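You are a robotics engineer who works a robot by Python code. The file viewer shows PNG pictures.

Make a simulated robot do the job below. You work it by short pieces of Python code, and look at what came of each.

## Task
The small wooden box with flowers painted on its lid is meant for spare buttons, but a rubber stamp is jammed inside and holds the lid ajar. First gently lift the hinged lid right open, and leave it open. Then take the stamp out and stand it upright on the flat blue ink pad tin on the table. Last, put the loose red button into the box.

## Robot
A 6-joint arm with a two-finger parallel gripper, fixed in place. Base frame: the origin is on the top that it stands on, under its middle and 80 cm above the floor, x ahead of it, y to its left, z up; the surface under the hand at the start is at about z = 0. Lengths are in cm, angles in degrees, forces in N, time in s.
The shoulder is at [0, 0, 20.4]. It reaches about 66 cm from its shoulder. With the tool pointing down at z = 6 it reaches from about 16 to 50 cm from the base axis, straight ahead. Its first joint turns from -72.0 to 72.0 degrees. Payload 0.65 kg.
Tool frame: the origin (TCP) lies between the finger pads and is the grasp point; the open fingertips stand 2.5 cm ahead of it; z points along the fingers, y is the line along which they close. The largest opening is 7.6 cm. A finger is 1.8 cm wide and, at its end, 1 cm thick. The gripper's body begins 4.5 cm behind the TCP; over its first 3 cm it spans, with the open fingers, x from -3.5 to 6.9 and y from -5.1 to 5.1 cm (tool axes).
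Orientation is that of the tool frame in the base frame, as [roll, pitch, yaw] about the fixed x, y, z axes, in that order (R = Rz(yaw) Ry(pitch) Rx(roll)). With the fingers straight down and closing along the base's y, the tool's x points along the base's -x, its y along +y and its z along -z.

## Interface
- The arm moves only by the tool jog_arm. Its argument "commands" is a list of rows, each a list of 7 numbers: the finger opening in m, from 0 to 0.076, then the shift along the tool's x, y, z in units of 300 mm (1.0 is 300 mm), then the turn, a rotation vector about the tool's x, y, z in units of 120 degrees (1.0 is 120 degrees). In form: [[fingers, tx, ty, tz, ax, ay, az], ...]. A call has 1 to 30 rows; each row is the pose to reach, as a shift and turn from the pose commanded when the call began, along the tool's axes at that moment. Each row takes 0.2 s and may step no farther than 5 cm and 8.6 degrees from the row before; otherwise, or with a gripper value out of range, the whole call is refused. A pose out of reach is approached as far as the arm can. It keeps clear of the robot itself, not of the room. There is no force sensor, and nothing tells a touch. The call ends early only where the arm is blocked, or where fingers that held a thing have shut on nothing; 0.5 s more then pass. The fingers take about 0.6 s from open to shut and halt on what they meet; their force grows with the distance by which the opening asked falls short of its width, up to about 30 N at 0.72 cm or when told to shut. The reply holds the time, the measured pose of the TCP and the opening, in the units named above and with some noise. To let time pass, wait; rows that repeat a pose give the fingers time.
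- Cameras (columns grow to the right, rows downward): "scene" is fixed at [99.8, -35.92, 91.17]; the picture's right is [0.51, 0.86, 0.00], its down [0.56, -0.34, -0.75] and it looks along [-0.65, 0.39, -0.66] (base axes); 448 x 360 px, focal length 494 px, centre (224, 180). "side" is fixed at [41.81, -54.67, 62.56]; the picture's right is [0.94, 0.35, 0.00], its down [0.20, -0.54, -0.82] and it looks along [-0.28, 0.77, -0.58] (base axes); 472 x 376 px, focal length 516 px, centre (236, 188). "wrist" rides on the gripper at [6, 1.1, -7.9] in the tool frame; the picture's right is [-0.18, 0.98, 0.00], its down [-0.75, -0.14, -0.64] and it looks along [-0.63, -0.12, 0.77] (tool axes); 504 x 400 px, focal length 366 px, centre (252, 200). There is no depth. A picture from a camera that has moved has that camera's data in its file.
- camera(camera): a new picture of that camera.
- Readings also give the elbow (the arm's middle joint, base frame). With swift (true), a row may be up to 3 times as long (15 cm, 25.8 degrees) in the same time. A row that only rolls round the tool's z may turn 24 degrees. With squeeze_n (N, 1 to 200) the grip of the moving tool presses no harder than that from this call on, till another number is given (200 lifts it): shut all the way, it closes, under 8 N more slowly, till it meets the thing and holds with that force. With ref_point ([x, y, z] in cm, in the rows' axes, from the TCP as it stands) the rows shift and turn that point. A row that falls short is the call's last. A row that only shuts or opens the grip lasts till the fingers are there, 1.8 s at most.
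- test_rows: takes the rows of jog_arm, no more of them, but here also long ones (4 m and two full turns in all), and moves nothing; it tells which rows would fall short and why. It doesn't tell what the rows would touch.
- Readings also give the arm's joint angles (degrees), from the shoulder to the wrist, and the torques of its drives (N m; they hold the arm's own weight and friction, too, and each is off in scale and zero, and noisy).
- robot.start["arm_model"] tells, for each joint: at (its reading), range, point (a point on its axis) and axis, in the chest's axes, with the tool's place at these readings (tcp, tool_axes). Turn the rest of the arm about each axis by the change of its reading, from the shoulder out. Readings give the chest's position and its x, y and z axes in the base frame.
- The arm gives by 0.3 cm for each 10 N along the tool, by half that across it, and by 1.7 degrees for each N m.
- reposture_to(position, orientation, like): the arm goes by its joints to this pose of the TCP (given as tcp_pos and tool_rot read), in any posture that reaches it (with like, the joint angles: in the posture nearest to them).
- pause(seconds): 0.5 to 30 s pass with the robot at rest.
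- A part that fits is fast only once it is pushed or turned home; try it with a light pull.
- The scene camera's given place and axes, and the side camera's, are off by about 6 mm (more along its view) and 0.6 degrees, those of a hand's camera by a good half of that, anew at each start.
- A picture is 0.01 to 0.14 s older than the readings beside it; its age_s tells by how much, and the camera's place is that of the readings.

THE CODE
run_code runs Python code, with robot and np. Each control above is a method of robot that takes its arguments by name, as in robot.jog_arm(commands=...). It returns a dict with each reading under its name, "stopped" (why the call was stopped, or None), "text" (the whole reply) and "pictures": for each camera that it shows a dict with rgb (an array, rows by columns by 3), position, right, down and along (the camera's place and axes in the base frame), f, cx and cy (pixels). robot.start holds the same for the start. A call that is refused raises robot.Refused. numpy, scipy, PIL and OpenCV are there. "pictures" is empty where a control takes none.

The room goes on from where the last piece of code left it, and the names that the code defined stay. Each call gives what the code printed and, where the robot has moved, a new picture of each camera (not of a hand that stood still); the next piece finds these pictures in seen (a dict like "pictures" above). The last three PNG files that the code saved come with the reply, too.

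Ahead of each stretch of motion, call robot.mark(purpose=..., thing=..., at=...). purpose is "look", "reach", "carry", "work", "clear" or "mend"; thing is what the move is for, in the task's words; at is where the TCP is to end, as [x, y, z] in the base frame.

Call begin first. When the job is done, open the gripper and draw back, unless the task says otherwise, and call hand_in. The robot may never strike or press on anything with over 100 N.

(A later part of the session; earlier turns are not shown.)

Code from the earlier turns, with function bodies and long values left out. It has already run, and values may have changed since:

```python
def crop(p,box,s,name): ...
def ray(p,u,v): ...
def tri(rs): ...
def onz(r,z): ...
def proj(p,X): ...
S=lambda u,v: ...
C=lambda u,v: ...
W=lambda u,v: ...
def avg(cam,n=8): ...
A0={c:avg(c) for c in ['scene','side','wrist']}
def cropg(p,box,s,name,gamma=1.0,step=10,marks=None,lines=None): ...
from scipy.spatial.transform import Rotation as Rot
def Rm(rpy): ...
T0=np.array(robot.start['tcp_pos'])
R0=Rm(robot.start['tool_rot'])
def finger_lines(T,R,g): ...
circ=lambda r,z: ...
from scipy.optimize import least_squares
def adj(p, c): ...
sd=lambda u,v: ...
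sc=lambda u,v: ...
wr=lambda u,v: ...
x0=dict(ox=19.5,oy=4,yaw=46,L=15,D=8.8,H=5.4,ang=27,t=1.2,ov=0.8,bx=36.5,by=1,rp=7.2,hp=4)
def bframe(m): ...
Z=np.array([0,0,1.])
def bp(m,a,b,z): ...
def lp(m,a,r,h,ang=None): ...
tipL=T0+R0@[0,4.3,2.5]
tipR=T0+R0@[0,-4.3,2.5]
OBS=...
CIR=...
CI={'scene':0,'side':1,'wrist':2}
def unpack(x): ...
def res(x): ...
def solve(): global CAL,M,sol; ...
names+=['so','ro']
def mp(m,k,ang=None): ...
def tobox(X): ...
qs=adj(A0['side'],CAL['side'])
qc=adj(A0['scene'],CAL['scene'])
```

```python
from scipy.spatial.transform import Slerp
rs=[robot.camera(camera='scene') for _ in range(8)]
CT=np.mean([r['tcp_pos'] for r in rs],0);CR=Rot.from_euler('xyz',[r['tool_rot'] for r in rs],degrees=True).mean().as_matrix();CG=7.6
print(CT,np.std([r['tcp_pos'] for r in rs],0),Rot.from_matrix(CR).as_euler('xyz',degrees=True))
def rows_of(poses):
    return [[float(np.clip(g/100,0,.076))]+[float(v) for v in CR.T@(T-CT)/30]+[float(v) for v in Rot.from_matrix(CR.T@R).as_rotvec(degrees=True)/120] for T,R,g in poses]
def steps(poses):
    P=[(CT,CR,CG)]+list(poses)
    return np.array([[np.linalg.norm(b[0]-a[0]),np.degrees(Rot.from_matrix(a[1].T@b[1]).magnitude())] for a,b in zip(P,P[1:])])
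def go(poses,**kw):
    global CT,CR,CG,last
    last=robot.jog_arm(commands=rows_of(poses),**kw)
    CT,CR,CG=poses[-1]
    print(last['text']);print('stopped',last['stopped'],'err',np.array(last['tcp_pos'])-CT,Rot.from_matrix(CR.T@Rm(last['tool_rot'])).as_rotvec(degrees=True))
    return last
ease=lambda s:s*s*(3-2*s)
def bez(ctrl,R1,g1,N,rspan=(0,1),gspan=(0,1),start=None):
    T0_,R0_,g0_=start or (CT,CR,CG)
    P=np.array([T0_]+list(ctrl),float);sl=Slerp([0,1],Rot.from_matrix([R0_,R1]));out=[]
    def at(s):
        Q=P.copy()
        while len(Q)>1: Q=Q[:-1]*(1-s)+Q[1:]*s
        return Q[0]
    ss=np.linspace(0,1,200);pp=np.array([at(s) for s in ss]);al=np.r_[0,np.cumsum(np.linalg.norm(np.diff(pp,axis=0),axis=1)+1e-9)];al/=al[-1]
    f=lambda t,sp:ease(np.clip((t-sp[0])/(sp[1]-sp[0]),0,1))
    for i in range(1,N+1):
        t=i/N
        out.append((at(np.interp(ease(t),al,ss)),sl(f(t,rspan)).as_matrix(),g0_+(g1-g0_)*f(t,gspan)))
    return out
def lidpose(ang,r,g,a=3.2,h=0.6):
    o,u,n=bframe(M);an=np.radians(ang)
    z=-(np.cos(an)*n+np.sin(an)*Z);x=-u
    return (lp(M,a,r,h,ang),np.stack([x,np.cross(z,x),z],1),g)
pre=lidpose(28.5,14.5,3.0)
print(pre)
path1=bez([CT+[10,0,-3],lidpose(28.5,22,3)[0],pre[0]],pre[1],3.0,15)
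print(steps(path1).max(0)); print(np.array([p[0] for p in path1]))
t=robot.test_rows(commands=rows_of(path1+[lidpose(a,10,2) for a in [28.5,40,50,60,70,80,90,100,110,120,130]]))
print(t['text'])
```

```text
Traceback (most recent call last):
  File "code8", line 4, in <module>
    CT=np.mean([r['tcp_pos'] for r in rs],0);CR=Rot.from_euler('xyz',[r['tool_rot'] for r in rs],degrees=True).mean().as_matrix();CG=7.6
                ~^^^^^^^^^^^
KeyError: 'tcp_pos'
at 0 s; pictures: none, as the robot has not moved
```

```python
print(rs[0].keys())
CT=np.array([19.58,-10.05,35.09]);CR=Rm([180,0,180]);CG=7.6
def rows_of(poses):
    return [[float(np.clip(g/100,0,.076))]+[float(v) for v in CR.T@(T-CT)/30]+[float(v) for v in Rot.from_matrix(CR.T@R).as_rotvec(degrees=True)/120] for T,R,g in poses]
def steps(poses):
    P=[(CT,CR,CG)]+list(poses)
    return np.array([[np.linalg.norm(b[0]-a[0]),np.degrees(Rot.from_matrix(a[1].T@b[1]).magnitude())] for a,b in zip(P,P[1:])])
def go(poses,**kw):
    global CT,CR,CG,last
    last=robot.jog_arm(commands=rows_of(poses),**kw)
    CT,CR,CG=poses[-1]
    print(last['text']);print('stopped',last['stopped'],'err',np.array(last['tcp_pos'])-CT,Rot.from_matrix(CR.T@Rm(last['tool_rot'])).as_rotvec(degrees=True))
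    return last
ease=lambda s:s*s*(3-2*s)
def bez(ctrl,R1,g1,N,rspan=(0,1),gspan=(0,1),start=None):
    T0_,R0_,g0_=start or (CT,CR,CG)
    P=np.array([T0_]+list(ctrl),float);sl=Slerp([0,1],Rot.from_matrix([R0_,R1]));out=[]
    def at(s):
        Q=P.copy()
        while len(Q)>1: Q=Q[:-1]*(1-s)+Q[1:]*s
        return Q[0]
    ss=np.linspace(0,1,200);pp=np.array([at(s) for s in ss]);al=np.r_[0,np.cumsum(np.linalg.norm(np.diff(pp,axis=0),axis=1)+1e-9)];al/=al[-1]
    f=lambda t,sp:ease(np.clip((t-sp[0])/(sp[1]-sp[0]),0,1))
    for i in range(1,N+1):
        t=i/N
        out.append((at(np.interp(ease(t),al,ss)),sl(f(t,rspan)).as_matrix(),g0_+(g1-g0_)*f(t,gspan)))
    return out
def lidpose(ang,r,g,a=3.2,h=0.6):
    o,u,n=bframe(M);an=np.radians(ang)
    z=-(np.cos(an)*n+np.sin(an)*Z);x=-u
    return (lp(M,a,r,h,ang),np.stack([x,np.cross(z,x),z],1),g)
pre=lidpose(28.5,14.5,3.0)
print(pre)
path1=bez([CT+[10,0,-3],lidpose(28.5,22,3)[0],pre[0]],pre[1],3.0,15)
print(steps(path1).max(0)); print(np.array([p[0] for p in path1]))
t=robot.test_rows(commands=rows_of(path1+[lidpose(a,10,2) for a in [28.5,40,50,60,70,80,90,100,110,120,130]]))
print(t['text'])
```

```text
dict_keys(['stopped', 'text', 'taken', 'pictures'])
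(array([30.7 , -1.34, 12.88]), array([[-0.71, -0.34, -0.62],
       [-0.71,  0.34,  0.62],
       [-0.  ,  0.88, -0.48]]), 3.0)
[2.98 7.48]
[[ 19.94 -10.05  34.98]
 [ 20.94 -10.02  34.59]
 [ 22.42  -9.93  33.85]
 [ 24.18  -9.73  32.67]
 [ 26.03  -9.38  31.03]
 [ 27.81  -8.87  28.97]
 [ 29.4   -8.21  26.61]
 [ 30.7   -7.39  24.06]
 [ 31.66  -6.45  21.46]
 [ 32.21  -5.4   18.96]
 [ 32.33  -4.29  16.73]
 [ 32.03  -3.19  14.93]
 [ 31.47  -2.23  13.71]
 [ 30.93  -1.58  13.07]
 [ 30.7   -1.34  12.88]]
would fall short: row 8, 9, 10, 11, 12, 13, 14, 15, 16, 17, 18 (row 8: joint 5 at its end (1 is at the shoulder); short by 0.9 cm and 4.0 degrees; another posture of the arm reaches the last pose)
at 0 s; pictures: scene, wrist, side
```

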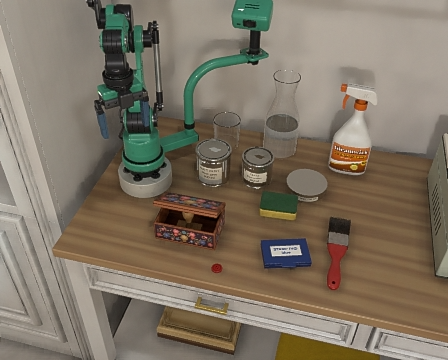

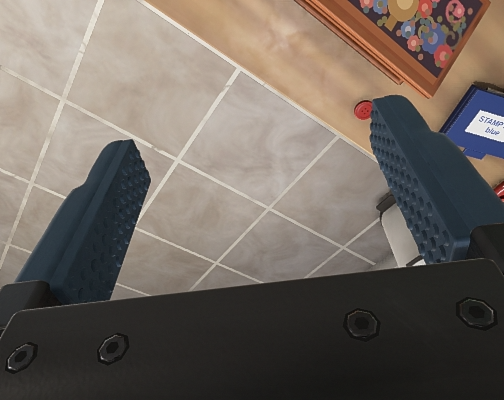

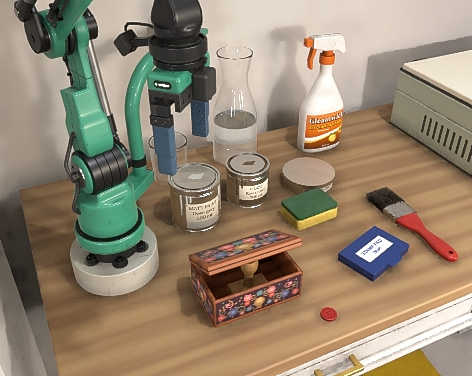

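```python
def ik(T,R):
    w=T-16.6*R[:,2];az=np.arctan2(w[1],w[0]);r=np.hypot(w[0],w[1]);h=w[2]-20.35
    L1=20;L2=np.hypot(26.15,11.79);d=np.hypot(r,h)
    a1=np.arctan2(h,r)+np.arccos((L1**2+d**2-L2**2)/(2*L1*d))
    e=np.array([L1*np.cos(a1),L1*np.sin(a1)]);a2=np.arctan2(h-e[1],r-e[0])-np.arctan2(11.79,26.15)
    er=np.array([np.cos(az),np.sin(az),0]);ey=np.array([-np.sin(az),np.cos(az),0])
    f=er*np.cos(a2)+Z*np.sin(a2);dn=np.cross(ey,f)
    z=R[:,2];j5=np.arccos(f@z);j4=np.arctan2(z@ey,z@dn)
    y5=np.cross(f,z);y5/=np.linalg.norm(y5)
    j6=np.arctan2(np.cross(y5,R[:,1])@z,y5@R[:,1])
    return np.degrees([-az,np.pi/2-a1,np.radians(53.89)-a2,j4,j5,j6])
print(ik(CT,CR))
path1=bez([CT+[9,0,-9],lidpose(28.5,21,3)[0],pre[0]],pre[1],3.0,20,rspan=(0.3,1))
print(steps(path1).max(0))
for p in path1: print(p[0],ik(*p[:2]),tobox(p[0]+2.5*p[1][:,2]))
arc=[lidpose(a,10,2) for a in [28.5,45,60,80,90,100,110,120,130]]
for p in arc: print(p[0],ik(*p[:2]))
t=robot.test_rows(commands=rows_of(path1+arc))
print(t['text'])
```

```text
[ 27.17 -11.97  53.92   0.    89.97 -27.17]
[2.14 7.97]
[ 19.73 -10.05  34.94] [ 27.   -11.8   54.27   0.    89.62 -27.  ] [-10.71  10.84  32.44]
[ 20.15 -10.04  34.52] [ 26.5  -11.29  55.27   0.    88.62 -26.5 ] [-10.41  11.13  32.02]
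[ 20.8  -10.02  33.85] [ 25.72 -10.47  56.84   0.    87.05 -25.72] [-9.94 11.58 31.35]
[21.65 -9.97 32.95] [ 24.72  -9.34  58.9    0.    84.99 -24.72] [-9.3  12.14 30.45]
[22.66 -9.86 31.84] [ 23.52  -7.91  61.37   0.    82.52 -23.52] [-8.51 12.78 29.34]
[23.78 -9.69 30.56] [ 22.16  -6.18  64.18   0.    79.71 -22.16] [-7.59 13.46 28.06]
[24.98 -9.44 29.13] [ 21.11  -3.66  67.27   0.68  77.26 -21.85] [-6.55 14.09 26.63]
[26.21 -9.1  27.57] [ 20.63   0.03  70.56   2.58  75.78 -23.57] [-5.4  14.62 25.08]
[27.43 -8.66 25.92] [ 20.52   4.73  73.96   5.38  75.3  -26.93] [-4.18 15.01 23.44]
[28.59 -8.12 24.2 ] [ 20.56  10.29  77.4    8.72  75.86 -31.46] [-2.92 15.24 21.76]
[29.66 -7.48 22.45] [ 20.58  16.51  80.79  12.18  77.44 -36.67] [-1.66 15.3  20.08]
[30.57 -6.75 20.71] [ 20.45  23.16  84.06  15.46  79.9  -42.11] [-0.46 15.17 18.44]
[31.29 -5.93 19.02] [ 20.11  29.94  87.15  18.35  83.04 -47.45] [ 0.64 14.85 16.88]
[31.76 -5.05 17.42] [ 19.54  36.47  90.05  20.74  86.55 -52.49] [ 1.59 14.32 15.45]
[31.96 -4.13 15.99] [ 18.79  42.31  92.77  22.62  90.07 -57.13] [ 2.34 13.6  14.19]
[31.87 -3.24 14.79] [ 17.95  47.06  95.31  23.99  93.29 -61.31] [ 2.85 12.73 13.18]
[31.55 -2.45 13.89] [ 17.13  50.5   97.62  24.9   95.98 -64.94] [ 3.13 11.82 12.44]
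[31.15 -1.85 13.3 ] [ 16.45  52.7   99.49  25.4   98.02 -67.84] [ 3.22 11.01 11.98]
[30.82 -1.47 12.98] [ 16.    53.92 100.74  25.63  99.34 -69.76] [ 3.21 10.46 11.75]
[30.7  -1.34 12.88] [ 15.84  54.32 101.18  25.69  99.81 -70.45] [ 3.2  10.26 11.68]
[27.9   1.45 10.73] [ 13.03  47.94 109.92  27.67  91.21 -72.83]
[26.58  2.76 12.92] [  9.    29.4  105.36  25.03  78.67 -68.11]
[25.05  4.29 14.39] [  2.9   13.02 100.86  21.21  67.69 -60.41]
[22.69  6.65 15.38] [-10.56  -6.44  95.38  10.11  54.63 -40.81]
[21.45  7.88 15.43] [-20.17 -13.78  93.82   0.    50.07 -24.91]
[20.23  9.1  15.17] [-31.47 -18.27  93.98 -13.07  48.28  -5.02]
[19.06 10.27 14.62] [-43.52 -18.91  96.55 -26.53  49.94  16.16]
[17.97 11.35 13.79] [-54.91 -15.21 101.76 -37.4   54.2   35.42]
[17.   12.32 12.7 ] [-64.56  -7.5  109.12 -44.67  59.53  51.41]
would fall short: row 14, 15, 16, 17, 18, 19, 20, 21, 22, 23 (row 14: joint 5 at its end (1 is at the shoulder); short by 1.5 cm and 7.0 degrees; another posture of the arm reaches the last pose)
at 0 s; pictures: scene, wrist, side
```

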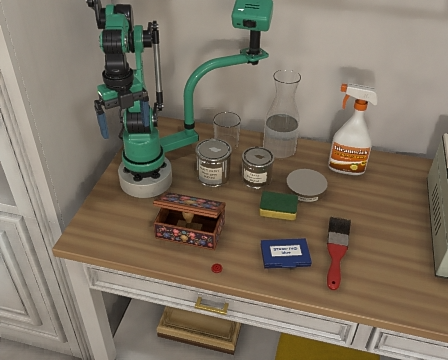

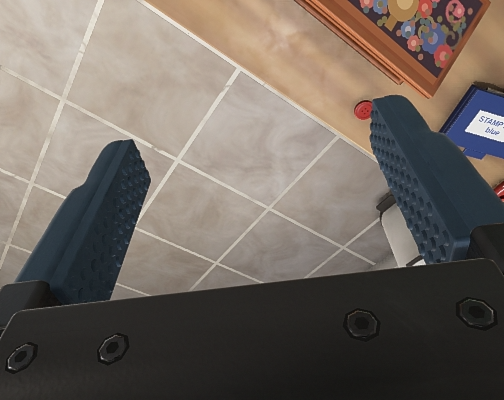

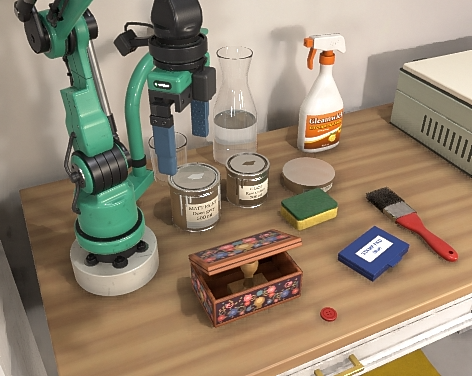

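```python
def ik(T,R):
    w=T-16.6*R[:,2];az=np.arctan2(w[1],w[0]);r=np.hypot(w[0],w[1])-10;h=w[2]-20.35
    d=np.hypot(r,h);b=np.arccos(d/40);a=np.arctan2(h,r)
    f=np.array([np.cos(az),np.sin(az),0]);ey=np.array([-np.sin(az),np.cos(az),0]);dn=-Z
    z=R[:,2];j5=np.arccos(f@z);j4=np.arctan2(z@ey,z@dn)
    y5=np.cross(f,z);y5/=np.linalg.norm(y5)
    j6=np.arctan2(np.cross(y5,R[:,1])@z,y5@R[:,1])
    return np.degrees([-az,np.pi/2-a-b,np.pi/2-a+b,j4,j5,j6])
def fork(ang,tang,g,c=0,d=2.0,a=3.0):
    o,u,n=bframe(M);an=np.radians(tang)
    z=-(np.cos(an)*n+np.sin(an)*Z);x=-u;y=np.cross(z,x)
    E=lp(M,a,M['D']+M['ov'],0,ang)
    return (E+(g/2-c)*y-(2.5-d)*z,np.stack([x,y,z],1),g)
pre=fork(28.5,61,4.0,0.6,-2.0)
path1=bez([CT+[6,4,-3],fork(28.5,61,4,0.6,-9)[0],pre[0]],pre[1],4.0,13,rspan=(0.1,1))
print(steps(path1).max(0))
for p in path1: print(p[0],ik(*p[:2]),tobox(p[0]+2.5*p[1][:,2]))
arc=[fork(28.5,61,4,.6)]+[fork(a,max(a,61),2) for a in [45,60,80,90,100,110,120,130]]
for p in arc: print(p[0],ik(*p[:2]))
t=robot.test_rows(commands=rows_of(path1+arc))
print(t['text'])
```

```text
[3.   6.78]
[19.91 -9.83 34.91] [ 26.26 -11.81  54.59   0.    90.   -26.26] [-10.42  10.81  32.41]
[20.81 -9.22 34.35] [ 24.04 -11.21  56.68   0.21  90.22 -24.5 ] [-9.35 11.01 31.85]
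[22.09 -8.33 33.34] [ 21.5   -9.9   60.4    1.2   91.21 -24.01] [-7.8  11.23 30.84]
[23.55 -7.26 31.84] [ 19.05  -7.98  65.67   2.87  92.82 -24.94] [-5.97 11.41 29.34]
[25.04 -6.08 29.9 ] [ 16.87  -5.4   72.21   5.02  94.94 -27.11] [-4.06 11.51 27.42]
[26.42 -4.88 27.61] [ 15.01  -2.1   79.63   7.43  97.46 -30.19] [-2.21 11.49 25.16]
[27.58 -3.69 25.12] [ 13.41   1.92  87.5    9.88 100.28 -33.82] [-0.54 11.31 22.7 ]
[28.44 -2.57 22.56] [ 12.02   6.44  95.37  12.2  103.24 -37.64] [ 0.86 10.97 20.18]
[28.94 -1.55 20.1 ] [ 10.84  11.04 102.79  14.24 106.15 -41.34] [ 1.91 10.45 17.77]
[29.07 -0.67 17.91] [  9.85  15.18 109.35  15.93 108.8  -44.66] [ 2.59  9.8  15.64]
[28.9   0.   16.19] [  9.11  18.35 114.62  17.18 110.96 -47.35] [ 2.92  9.11 13.96]
[28.62  0.43 15.08] [  8.64  20.26 118.13  17.96 112.42 -49.16] [ 3.    8.54 12.89]
[28.48  0.59 14.7 ] [  8.48  20.9  119.4   18.22 112.96 -49.83] [ 3.    8.32 12.51]
[27.11  1.95 11.2 ] [  6.48  23.1  130.65  19.01 112.32 -47.77]
[26.17  2.89 13.25] [  5.01  16.83 125.9   19.58 111.83 -46.27]
[24.74  4.32 14.8 ] [  2.57  10.31 122.38  20.48 110.99 -43.81]
[22.3   6.75 15.7 ] [-10.97 -10.2  113.53   8.31  95.59 -33.7 ]
[21.03  8.02 15.68] [-20.88 -18.05 110.74   0.    90.   -24.2 ]
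[19.78  9.27 15.35] [-32.51 -22.5  110.87  -9.76  87.83 -12.39]
[18.59 10.45 14.72] [-44.79 -22.19 115.3  -20.    89.9   -0.27]
[17.49 11.55 13.81] [-56.28 -16.   124.72 -29.52  95.58   9.74]
[16.53 12.51 12.64] [-65.88  -3.8  138.37 -38.11 103.2   16.23]
every row is in reach
at 0 s; pictures: scene, wrist, side
```

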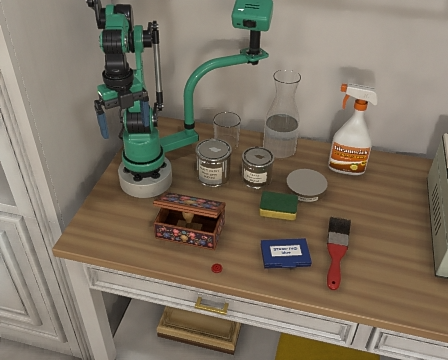

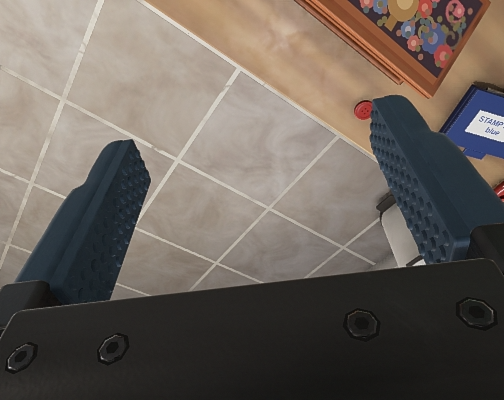

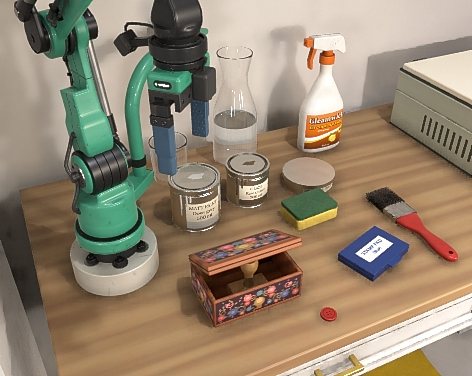

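```python
robot.mark(purpose="reach",thing="hinged lid of the wooden box",at=[float(v) for v in pre[0]])
go(path1)
A1={c:avg(c,5) for c in ['scene','side','wrist']}
def box_lines(m,ang=None):
    L=[[mp(m,k) for k in ['FLt','FRt','RRt','RLt','FLt']],[mp(m,k) for k in ['FLb','FRb','RRb','RLb','FLb']]]
    L+=[[mp(m,k+'t'),mp(m,k+'b')] for k in ['FL','FR','RR','RL']]
    L+=[[mp(m,'L'+k+s,ang) for k in ['FL','FR','RR','RL','FL']] for s in 'tb']
    return [np.array(l) for l in L]
def ov(A,cam,box,s,name,ang=None,gamma=.8,extra=[],fing=True,step=20):
    q=adj(A[cam],CAL[cam])
    cropg(q,box,s,name,gamma,step=step,lines=[proj(q,l) for l in box_lines(M,ang)+(finger_lines(CT,CR,CG) if fing else [])+extra])
ov(A1,'wrist',(0,0,504,400),2,'a.png')
ov(A1,'side',(170,150,350,340),5,'b.png')
ov(A1,'scene',(130,150,270,280),7,'c.png')
```

```text
time: 3.1
tcp_pos: [28.41, 0.87, 14.62]
tool_rot: [151.0, 0.1, -134.8]
grip_width: 3.91
joint angles: [8.3, 20.7, 0.0, 119.7, 18.3, 112.9, -49.7]
joint torques: [0.31, -5.6, -0.54, -3.98, 0.11, 0.22, 0.05]
elbow: [7.17, -1.16, 39.1]
joints allow a turn about the tool's z of: [220.0, -120.0]
chest position: [0.03, -0.03, 20.32]
chest axes: [[1.0, 0.0, 0.0], [0.0, 1.0, 0.0], [0.0, 0.0, 1.0]]
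stopped None err [-0.07  0.28 -0.08] [-0.   -0.03 -0.16]
at 3 s; pictures: scene, wrist, side, a.png, b.png, c.png
```

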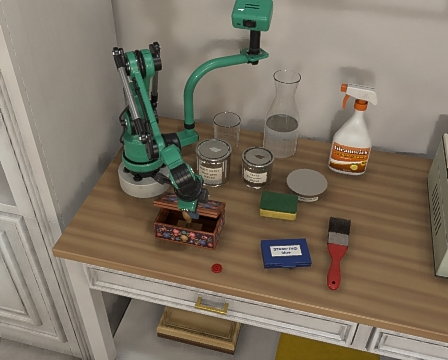

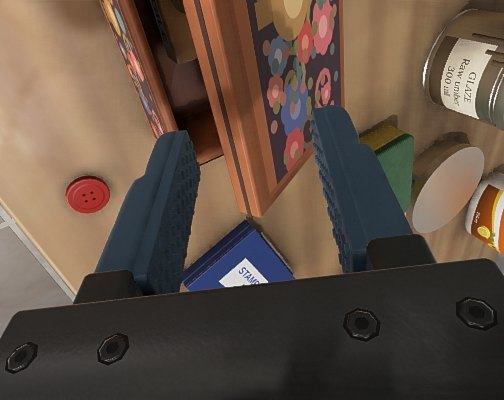

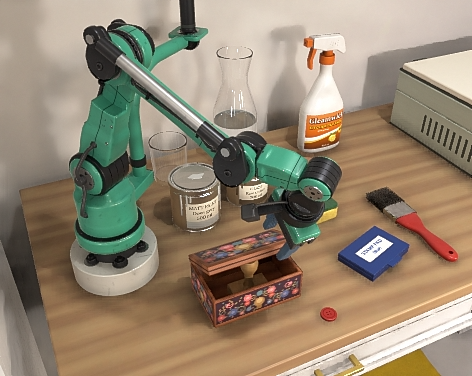

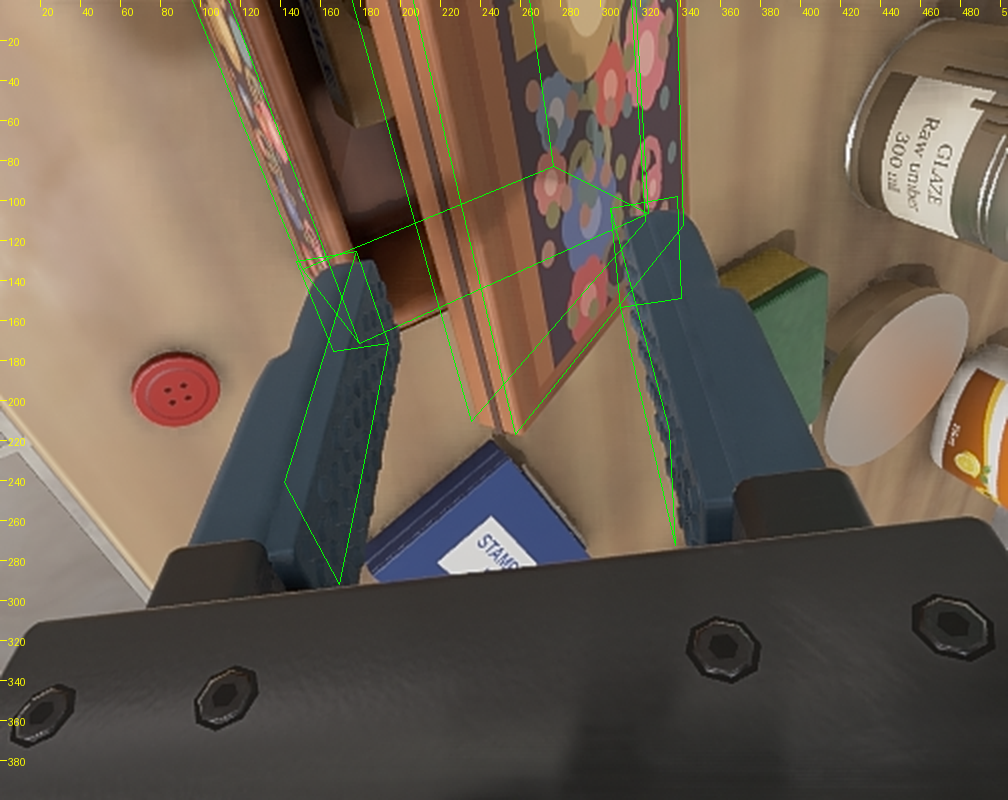

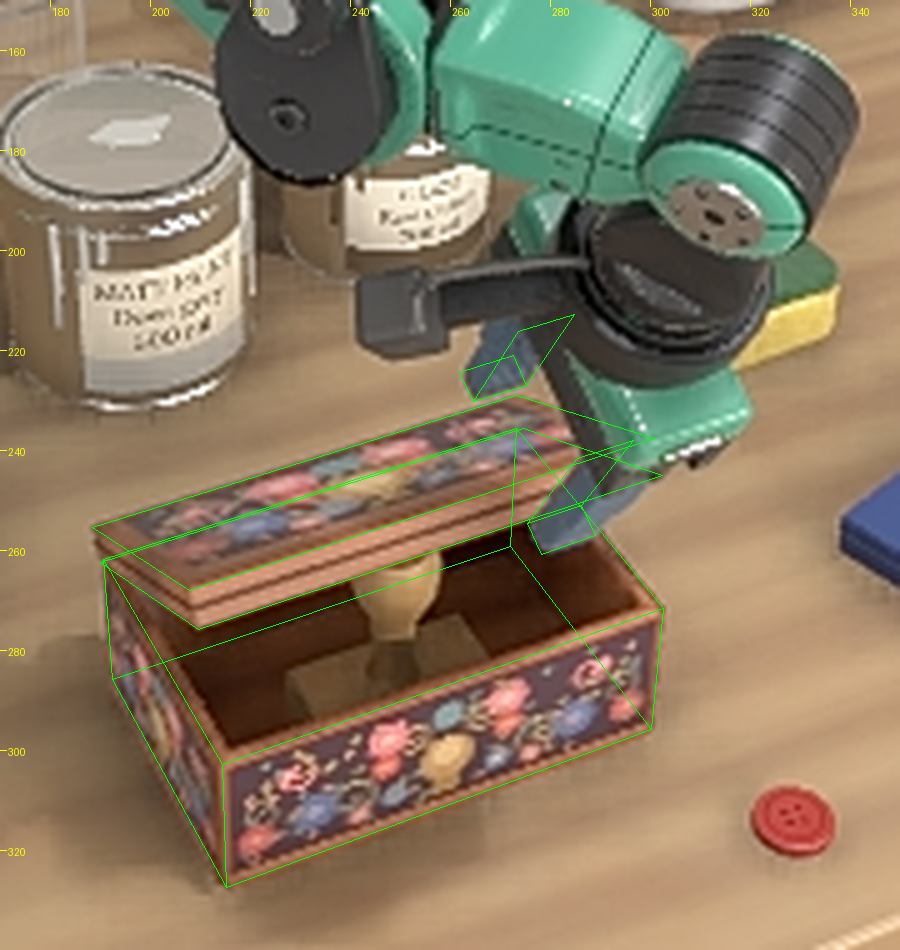

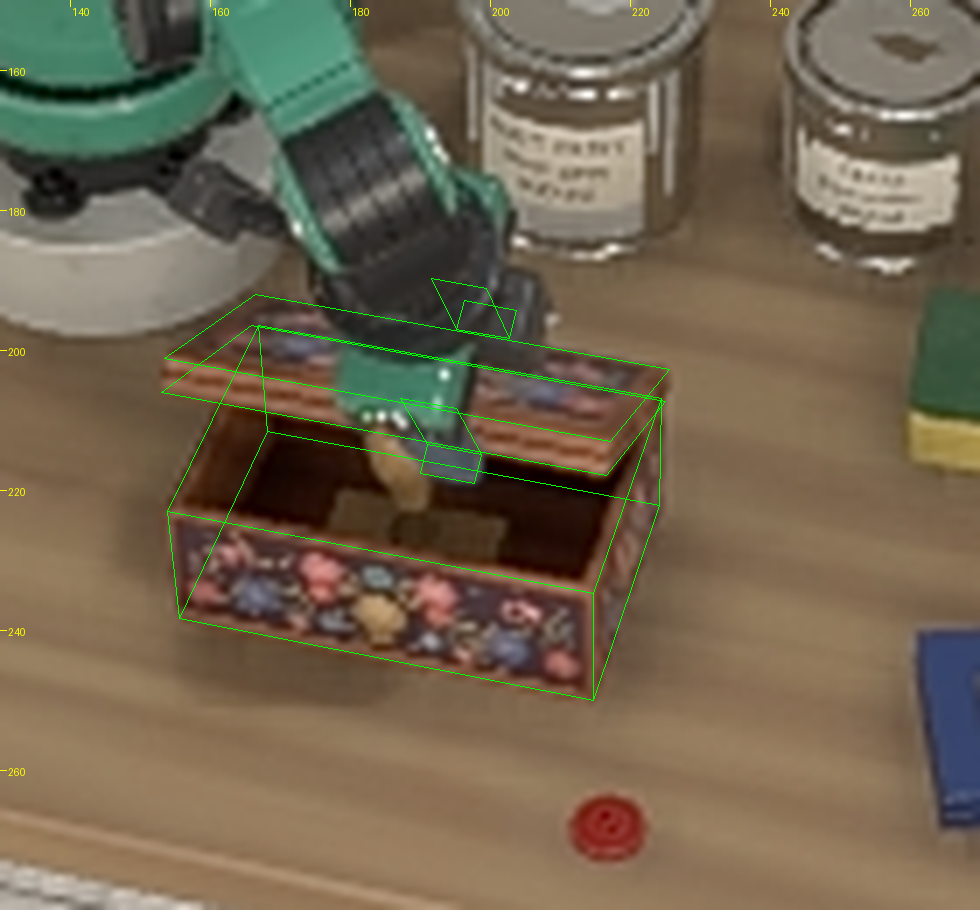

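```python
for k,uv in dict(LFRb=(475,423),LFRt=(522,434),btn=(178,391)).items(): OBS.append(('wrist',A1['wrist'],k,np.array(uv)/2,.7))
solve()
def camM(p): return np.stack([p['right'],p['down'],p['along']],1)
Rl=Rm(last['tool_rot']);print(Rl.T@(A1['wrist']['position']-last['tcp_pos']),R0.T@(A0['wrist']['position']-T0))
ins=fork(M['ang'],61,4.0,0.7,2.0)
p=bez([ins[0]],ins[1],4.0,5)
robot.mark(purpose="reach",thing="hinged lid of the wooden box",at=[float(v) for v in ins[0]])
go(p)
A2={c:avg(c,4) for c in ['scene','side','wrist']}
ov(A2,'wrist',(0,0,504,400),2,'a.png')
ov(A2,'side',(170,150,350,340),5,'b.png')
Rl=Rm(last['tool_rot']);print(Rl.T@(A2['wrist']['position']-last['tcp_pos']))
```

```text
{'ox': (19.58, 0.13), 'oy': (5.23, 0.12), 'yaw': (45.22, 0.24), 'L': (14.99, 0.08), 'D': (9.53, 0.15), 'H': (5.42, 0.08), 'ang': (28.67, 0.39), 't': (1.21, 0.04), 'ov': (0.24, 0.08), 'bx': (36.7, 0.09), 'by': (1.52, 0.09), 'rp': (7.07, 0.08), 'hp': (4.35, 0.08), 'so': (0.17, 0.04), 'ro': (-0.19, 0.19)}
{'scene': array([ 0.01,  0.54, -0.67, -0.07, -0.26,  0.51]), 'side': array([0.31, 0.17, 0.21, 0.05, 0.12, 0.03]), 'wrist': array([ 0.26,  0.25,  0.03, -0.06,  0.03, -0.16])}
rms 0.6566794006902028
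[ 6.09  1.11 -7.97] [ 6.1   1.16 -7.96]
time: 4.6
tcp_pos: [27.16, 1.98, 11.2]
tool_rot: [151.0, 0.1, -134.8]
grip_width: 3.91
joint angles: [6.5, 23.1, 0.0, 130.7, 19.0, 112.3, -47.9]
joint torques: [0.27, -5.0, -0.47, -3.06, 0.11, 0.27, 0.0]
elbow: [7.72, -0.95, 38.81]
joints allow a turn about the tool's z of: [220.0, -120.0]
chest position: [0.03, -0.03, 20.32]
chest axes: [[1.0, 0.0, 0.0], [0.0, 1.0, 0.0], [0.0, 0.0, 1.0]]
stopped None err [0.01 0.02 0.03] [ 0.   -0.1  -0.03]
[ 6.01  1.11 -7.95]
at 5 s; pictures: scene, wrist, side, a.png, b.png
```

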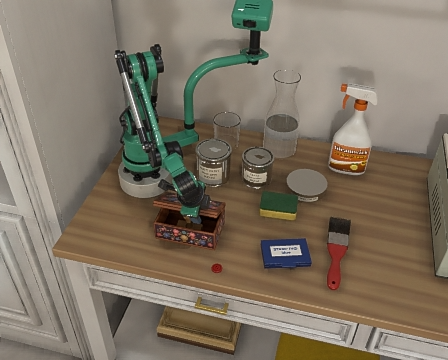

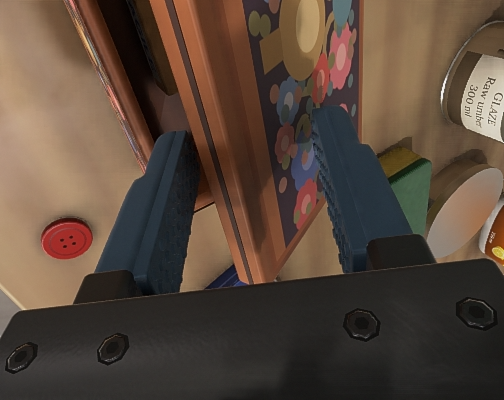

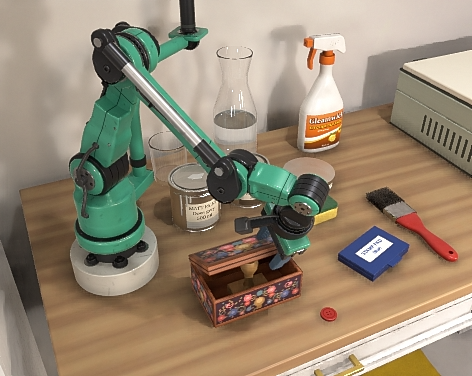

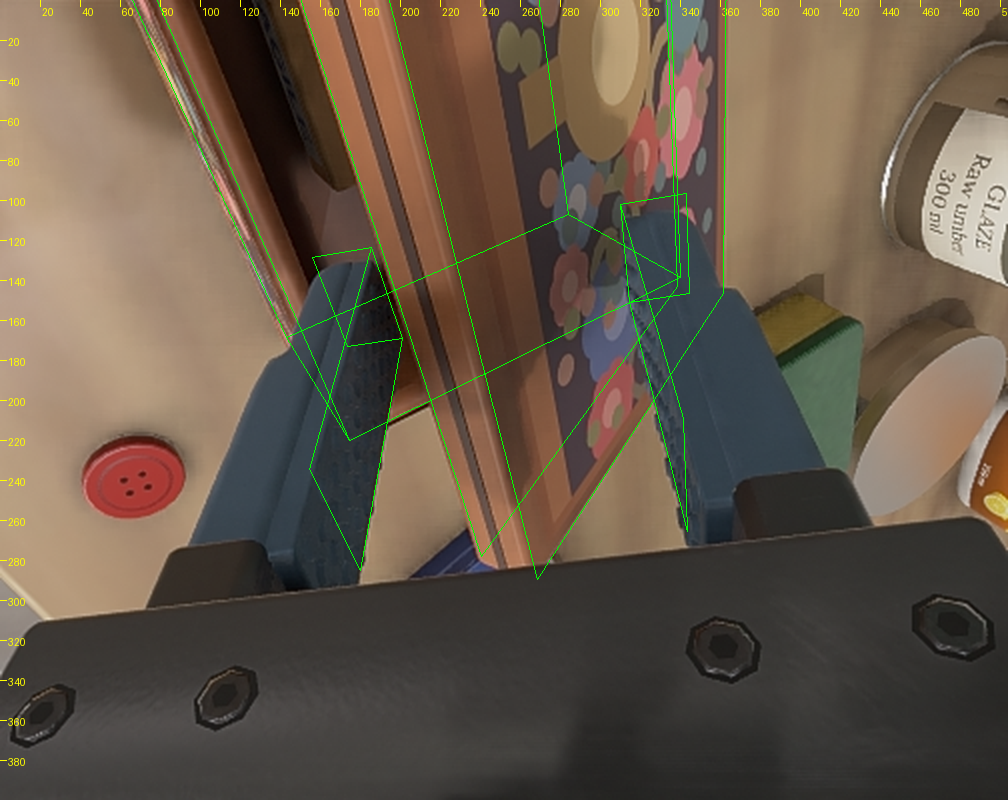

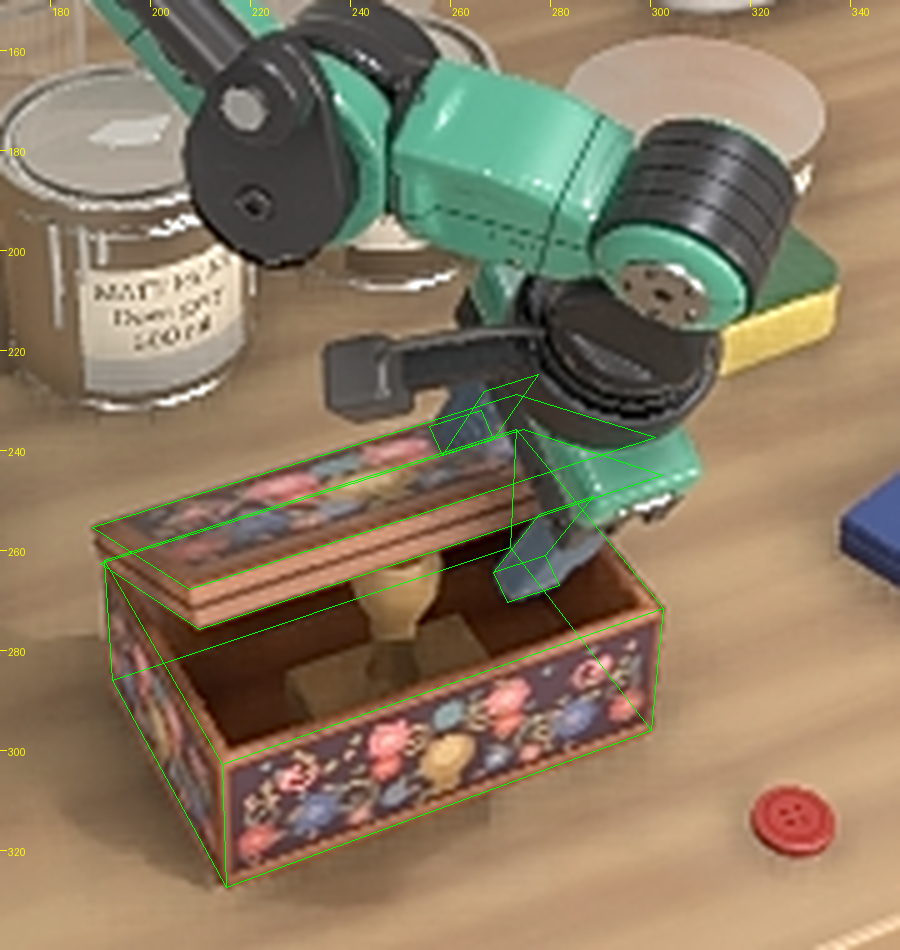

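```python
OBS.append(('wrist',A2['wrist'],'btn',np.array([135,481])/2,.8))
N=20;p=[]
for i in range(1,N+1):
    s=ease(i/N)*(90-M['ang']+4.5)
    c=0.7*max(0,1-s/4.5);ang=M['ang']+max(0,s-4.5)
    tang=61+29*np.clip((ang-40)/50,0,1)**1.55
    d=2.0-0.3*min(1,(ang-M['ang'])/30)
    de=np.radians(tang-ang)
    g=min(4.0,d*np.tan(de)+1.21/np.cos(de)+0.69+c+0.6*(90-ang)/61)
    p.append(fork(ang,tang,g,c,d));print(round(ang,1),round(tang,1),round(g,2),p[-1][0])
print(steps(p).max(0))
t=robot.test_rows(commands=rows_of(p));print(t['text'])
if 'every row' in t['text']:
    robot.mark(purpose="work",thing="hinged lid of the wooden box",at=[float(v) for v in p[-1][0]])
    go(p)
    A3={c:avg(c,4) for c in ['scene','side','wrist']}
    ov(A3,'wrist',(0,0,504,400),2,'a.png',ang=94)
    ov(A3,'side',(150,130,350,340),5,'b.png',ang=94)
    ov(A3,'scene',(130,130,270,280),7,'c.png',ang=94)
```

```text
28.7 61.0 4.0 [27.1   2.   11.21]
28.7 61.0 4.0 [26.97  2.13 11.31]
28.7 61.0 4.0 [26.76  2.34 11.47]
31.0 61.0 3.81 [26.64  2.46 11.83]
34.5 61.0 3.56 [26.5   2.59 12.3 ]
38.4 61.0 3.3 [26.31  2.78 12.81]
42.7 61.3 3.06 [26.06  3.03 13.34]
47.3 62.5 2.85 [25.72  3.37 13.87]
52.2 64.2 2.68 [25.32  3.77 14.38]
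57.1 66.5 2.52 [24.87  4.22 14.84]
62.0 69.1 2.4 [24.36  4.72 15.22]
66.8 72.0 2.29 [23.83  5.25 15.51]
71.5 75.1 2.19 [23.3   5.77 15.73]
75.8 78.3 2.11 [22.78  6.28 15.88]
79.7 81.3 2.05 [22.3   6.76 15.97]
83.2 84.1 2.0 [21.88  7.18 16.01]
86.0 86.5 1.95 [21.52  7.53 16.02]
88.2 88.4 1.92 [21.25  7.8  16.01]
89.5 89.6 1.91 [21.08  7.97 15.99]
90.0 90.0 1.9 [21.02  8.03 15.99]
[0.81 3.13]
every row is in reach
time: 8.7
tcp_pos: [21.05, 8.08, 16.05]
tool_rot: [179.9, 0.0, -134.7]
grip_width: 1.82
joint angles: [-21.0, -18.4, 0.0, 109.7, 0.1, 90.1, -24.2]
joint torques: [0.09, -1.75, -0.59, -3.75, -0.03, 0.04, 0.03]
elbow: [-6.15, -2.33, 39.35]
joints allow a turn about the tool's z of: [190.0, -140.0]
chest position: [0.03, -0.03, 20.32]
chest axes: [[1.0, 0.0, 0.0], [0.0, 1.0, 0.0], [0.0, 0.0, 1.0]]
stopped None err [0.03 0.05 0.06] [-0.1   0.   -0.08]
at 9 s; pictures: scene, wrist, side, a.png, b.png, c.png
```

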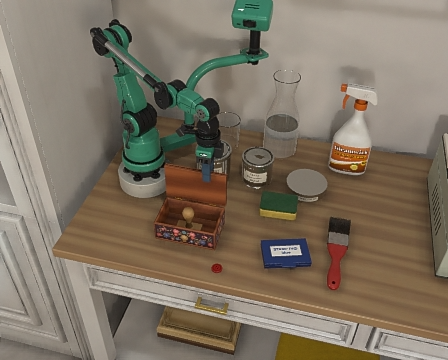

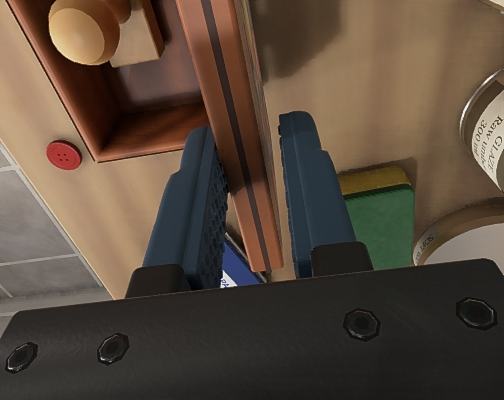

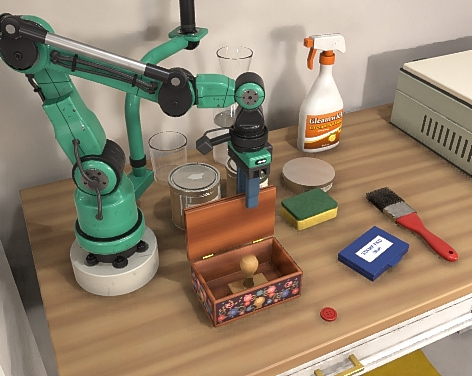

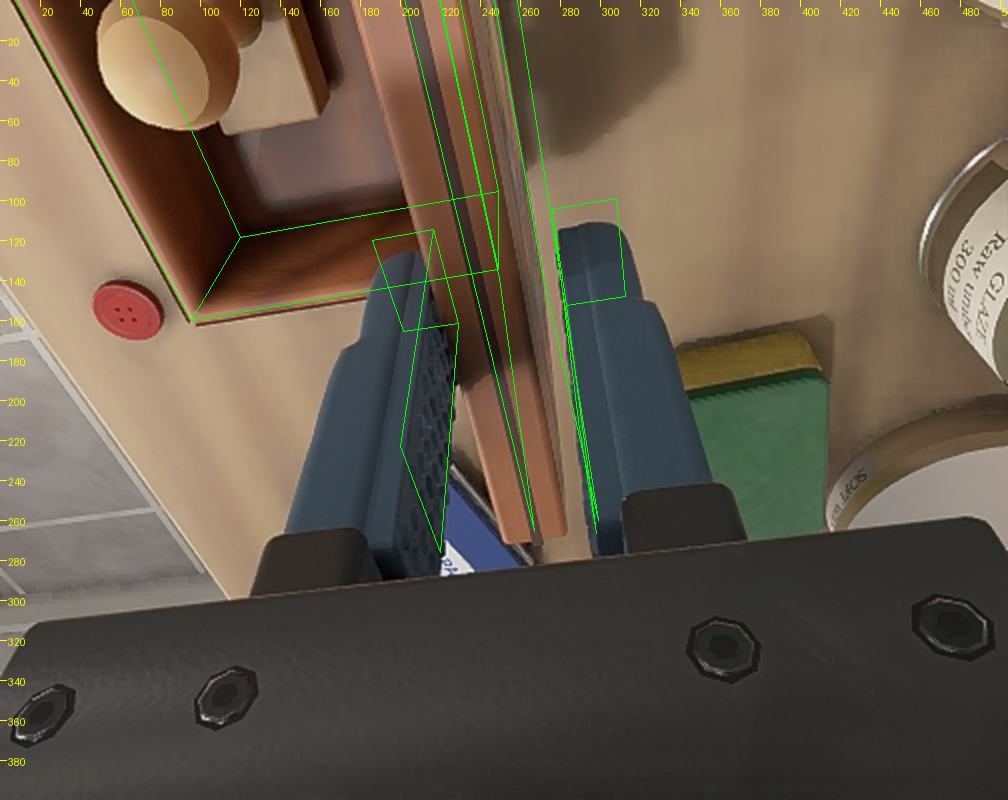

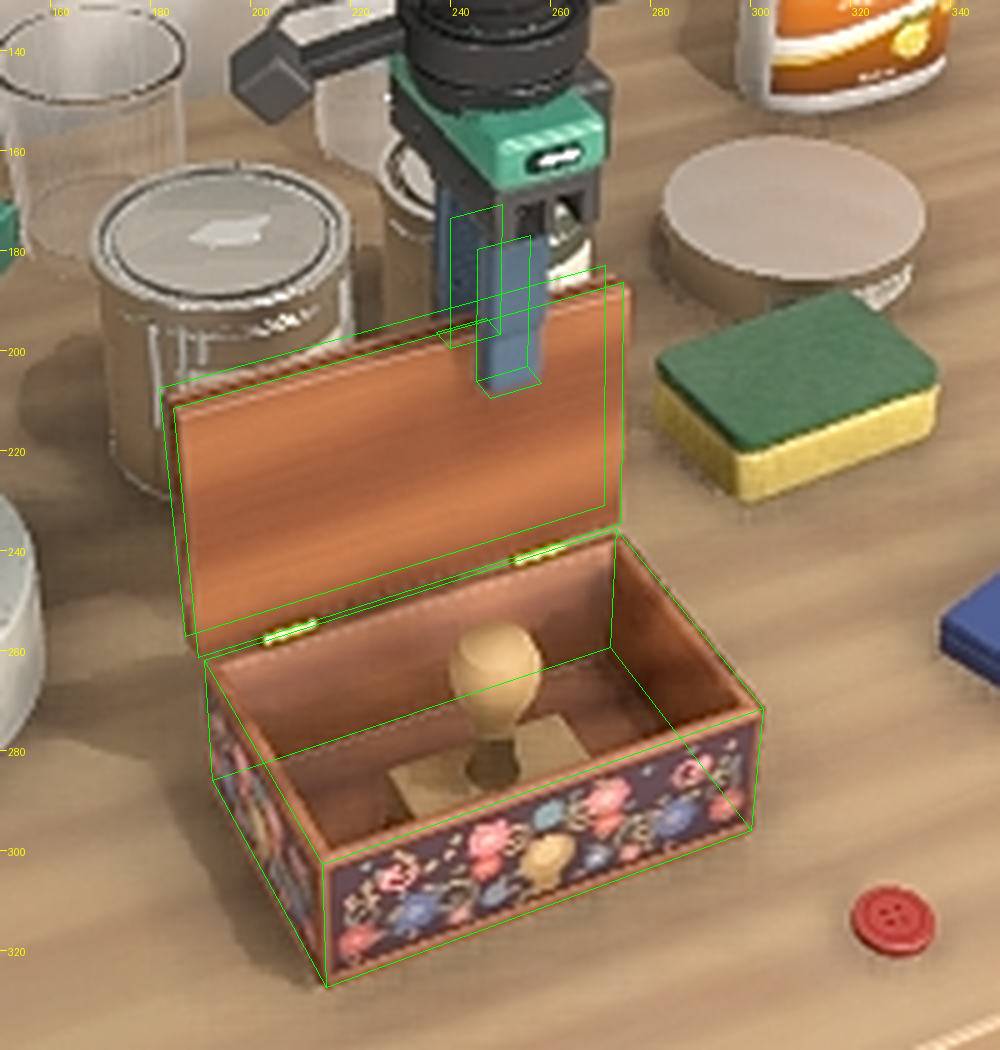

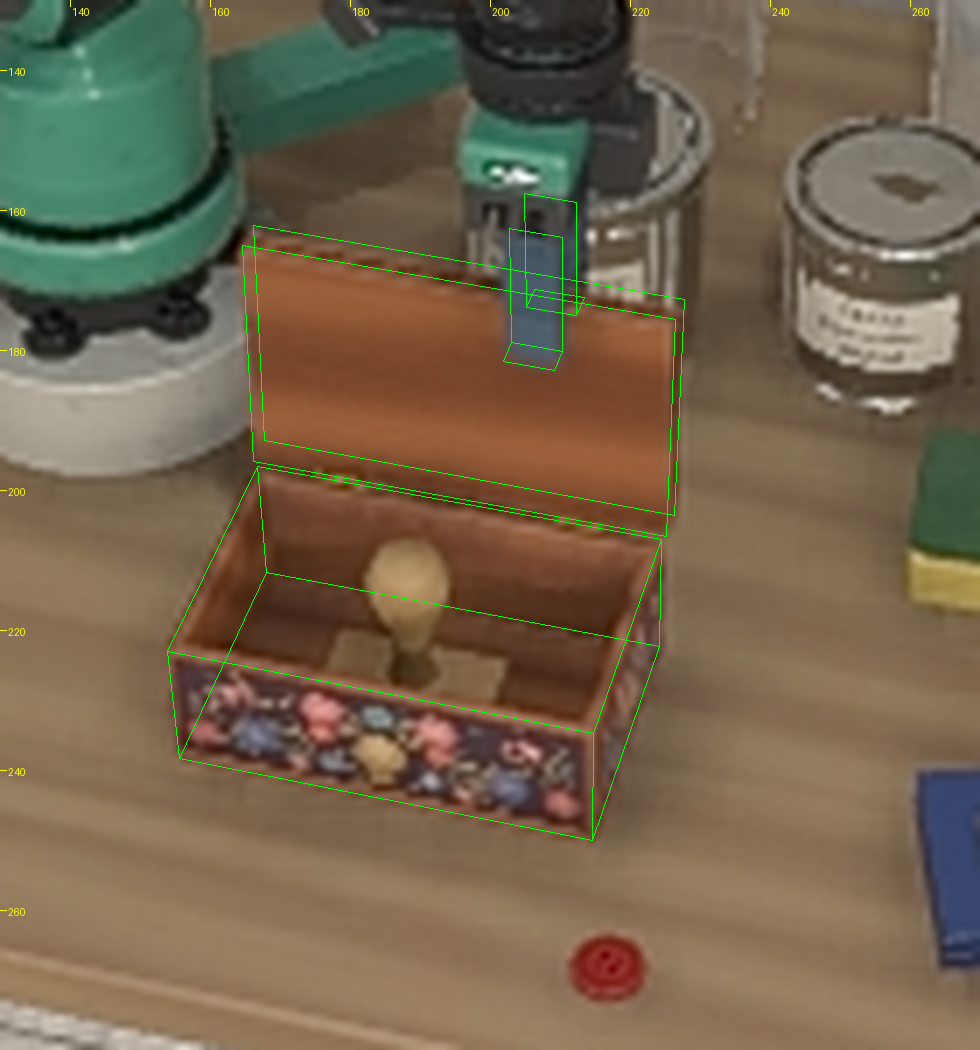

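```python
p=[fork(90+11*ease(i/6),90+11*ease(i/6),1.9,0,1.7) for i in range(1,7)]
robot.mark(purpose="work",thing="hinged lid of the wooden box",at=[float(v) for v in p[-1][0]])
go(p)
A4={c:avg(c,4) for c in ['scene','side','wrist']}
ov(A4,'wrist',(0,0,504,400),2,'a.png',ang=101)
ov(A4,'side',(150,130,350,340),5,'b.png',ang=101)
```

```text
time: 10.2
tcp_pos: [19.71, 9.51, 15.77]
tool_rot: [-169.0, 0.0, -134.8]
grip_width: 1.82
joint angles: [-34.0, -23.0, 0.0, 109.8, -10.8, 87.9, -11.0]
joint torques: [0.23, -1.4, -0.57, -3.79, -0.1, 0.09, 0.01]
elbow: [-6.48, -4.5, 38.69]
joints allow a turn about the tool's z of: [180.0, -160.0]
chest position: [0.03, -0.03, 20.32]
chest axes: [[1.0, 0.0, 0.0], [0.0, 1.0, 0.0], [0.0, 0.0, 1.0]]
stopped None err [0.11 0.07 0.16] [0.   0.   0.02]
at 10 s; pictures: scene, wrist, side, a.png, b.png
```

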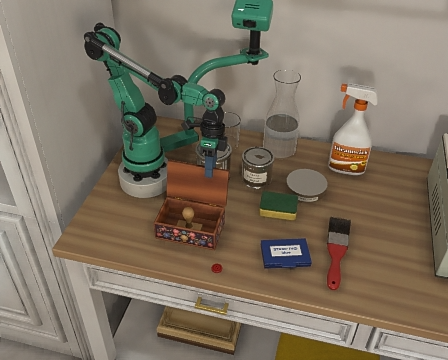

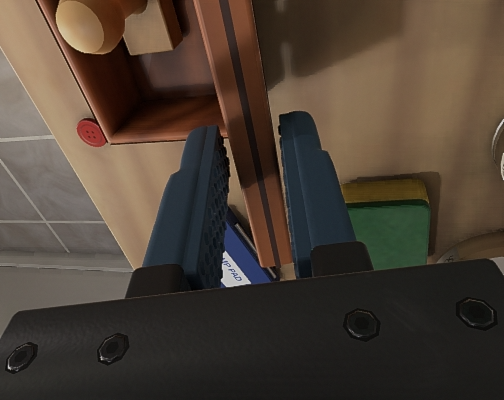

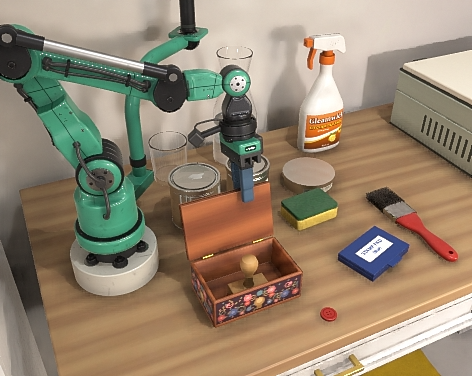

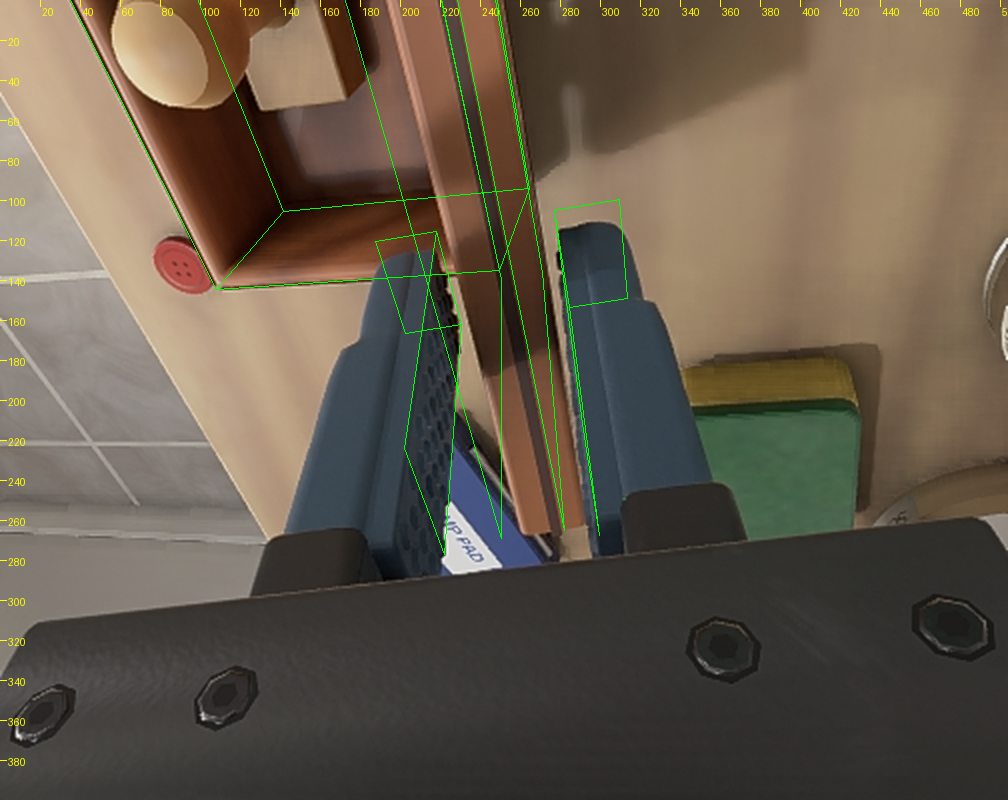

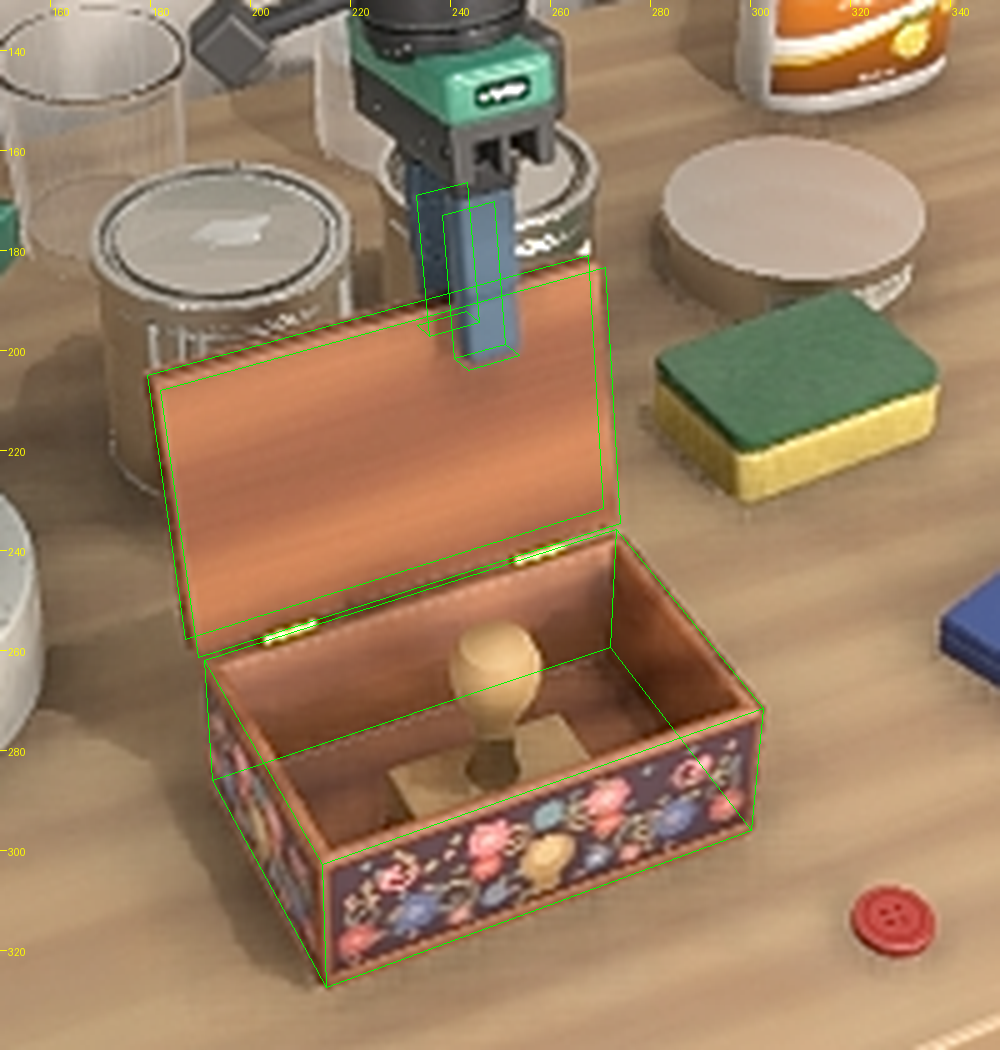

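```python
B4=avg('wrist',4)
cropg(A3['wrist'],(170,90,340,290),5,'a.png',.6)
cropg(B4,(170,90,340,290),5,'b.png',.6)
for nm,q in (('A3',A3['wrist']),('A4',A4['wrist']),('B4',B4),('first',last['pictures'].get('wrist'))):
    if q is None: continue
    row=q['rgb'][60,190:290,0]
    print(nm,np.argmin(row[15:65])+205, q['position'])
```

```text
A3 220 [16.08  4.66 24.  ]
A4 238 [13.61  7.09 23.26]
B4 237 [13.61  7.09 23.26]
at 10 s; pictures: a.png, b.png
```

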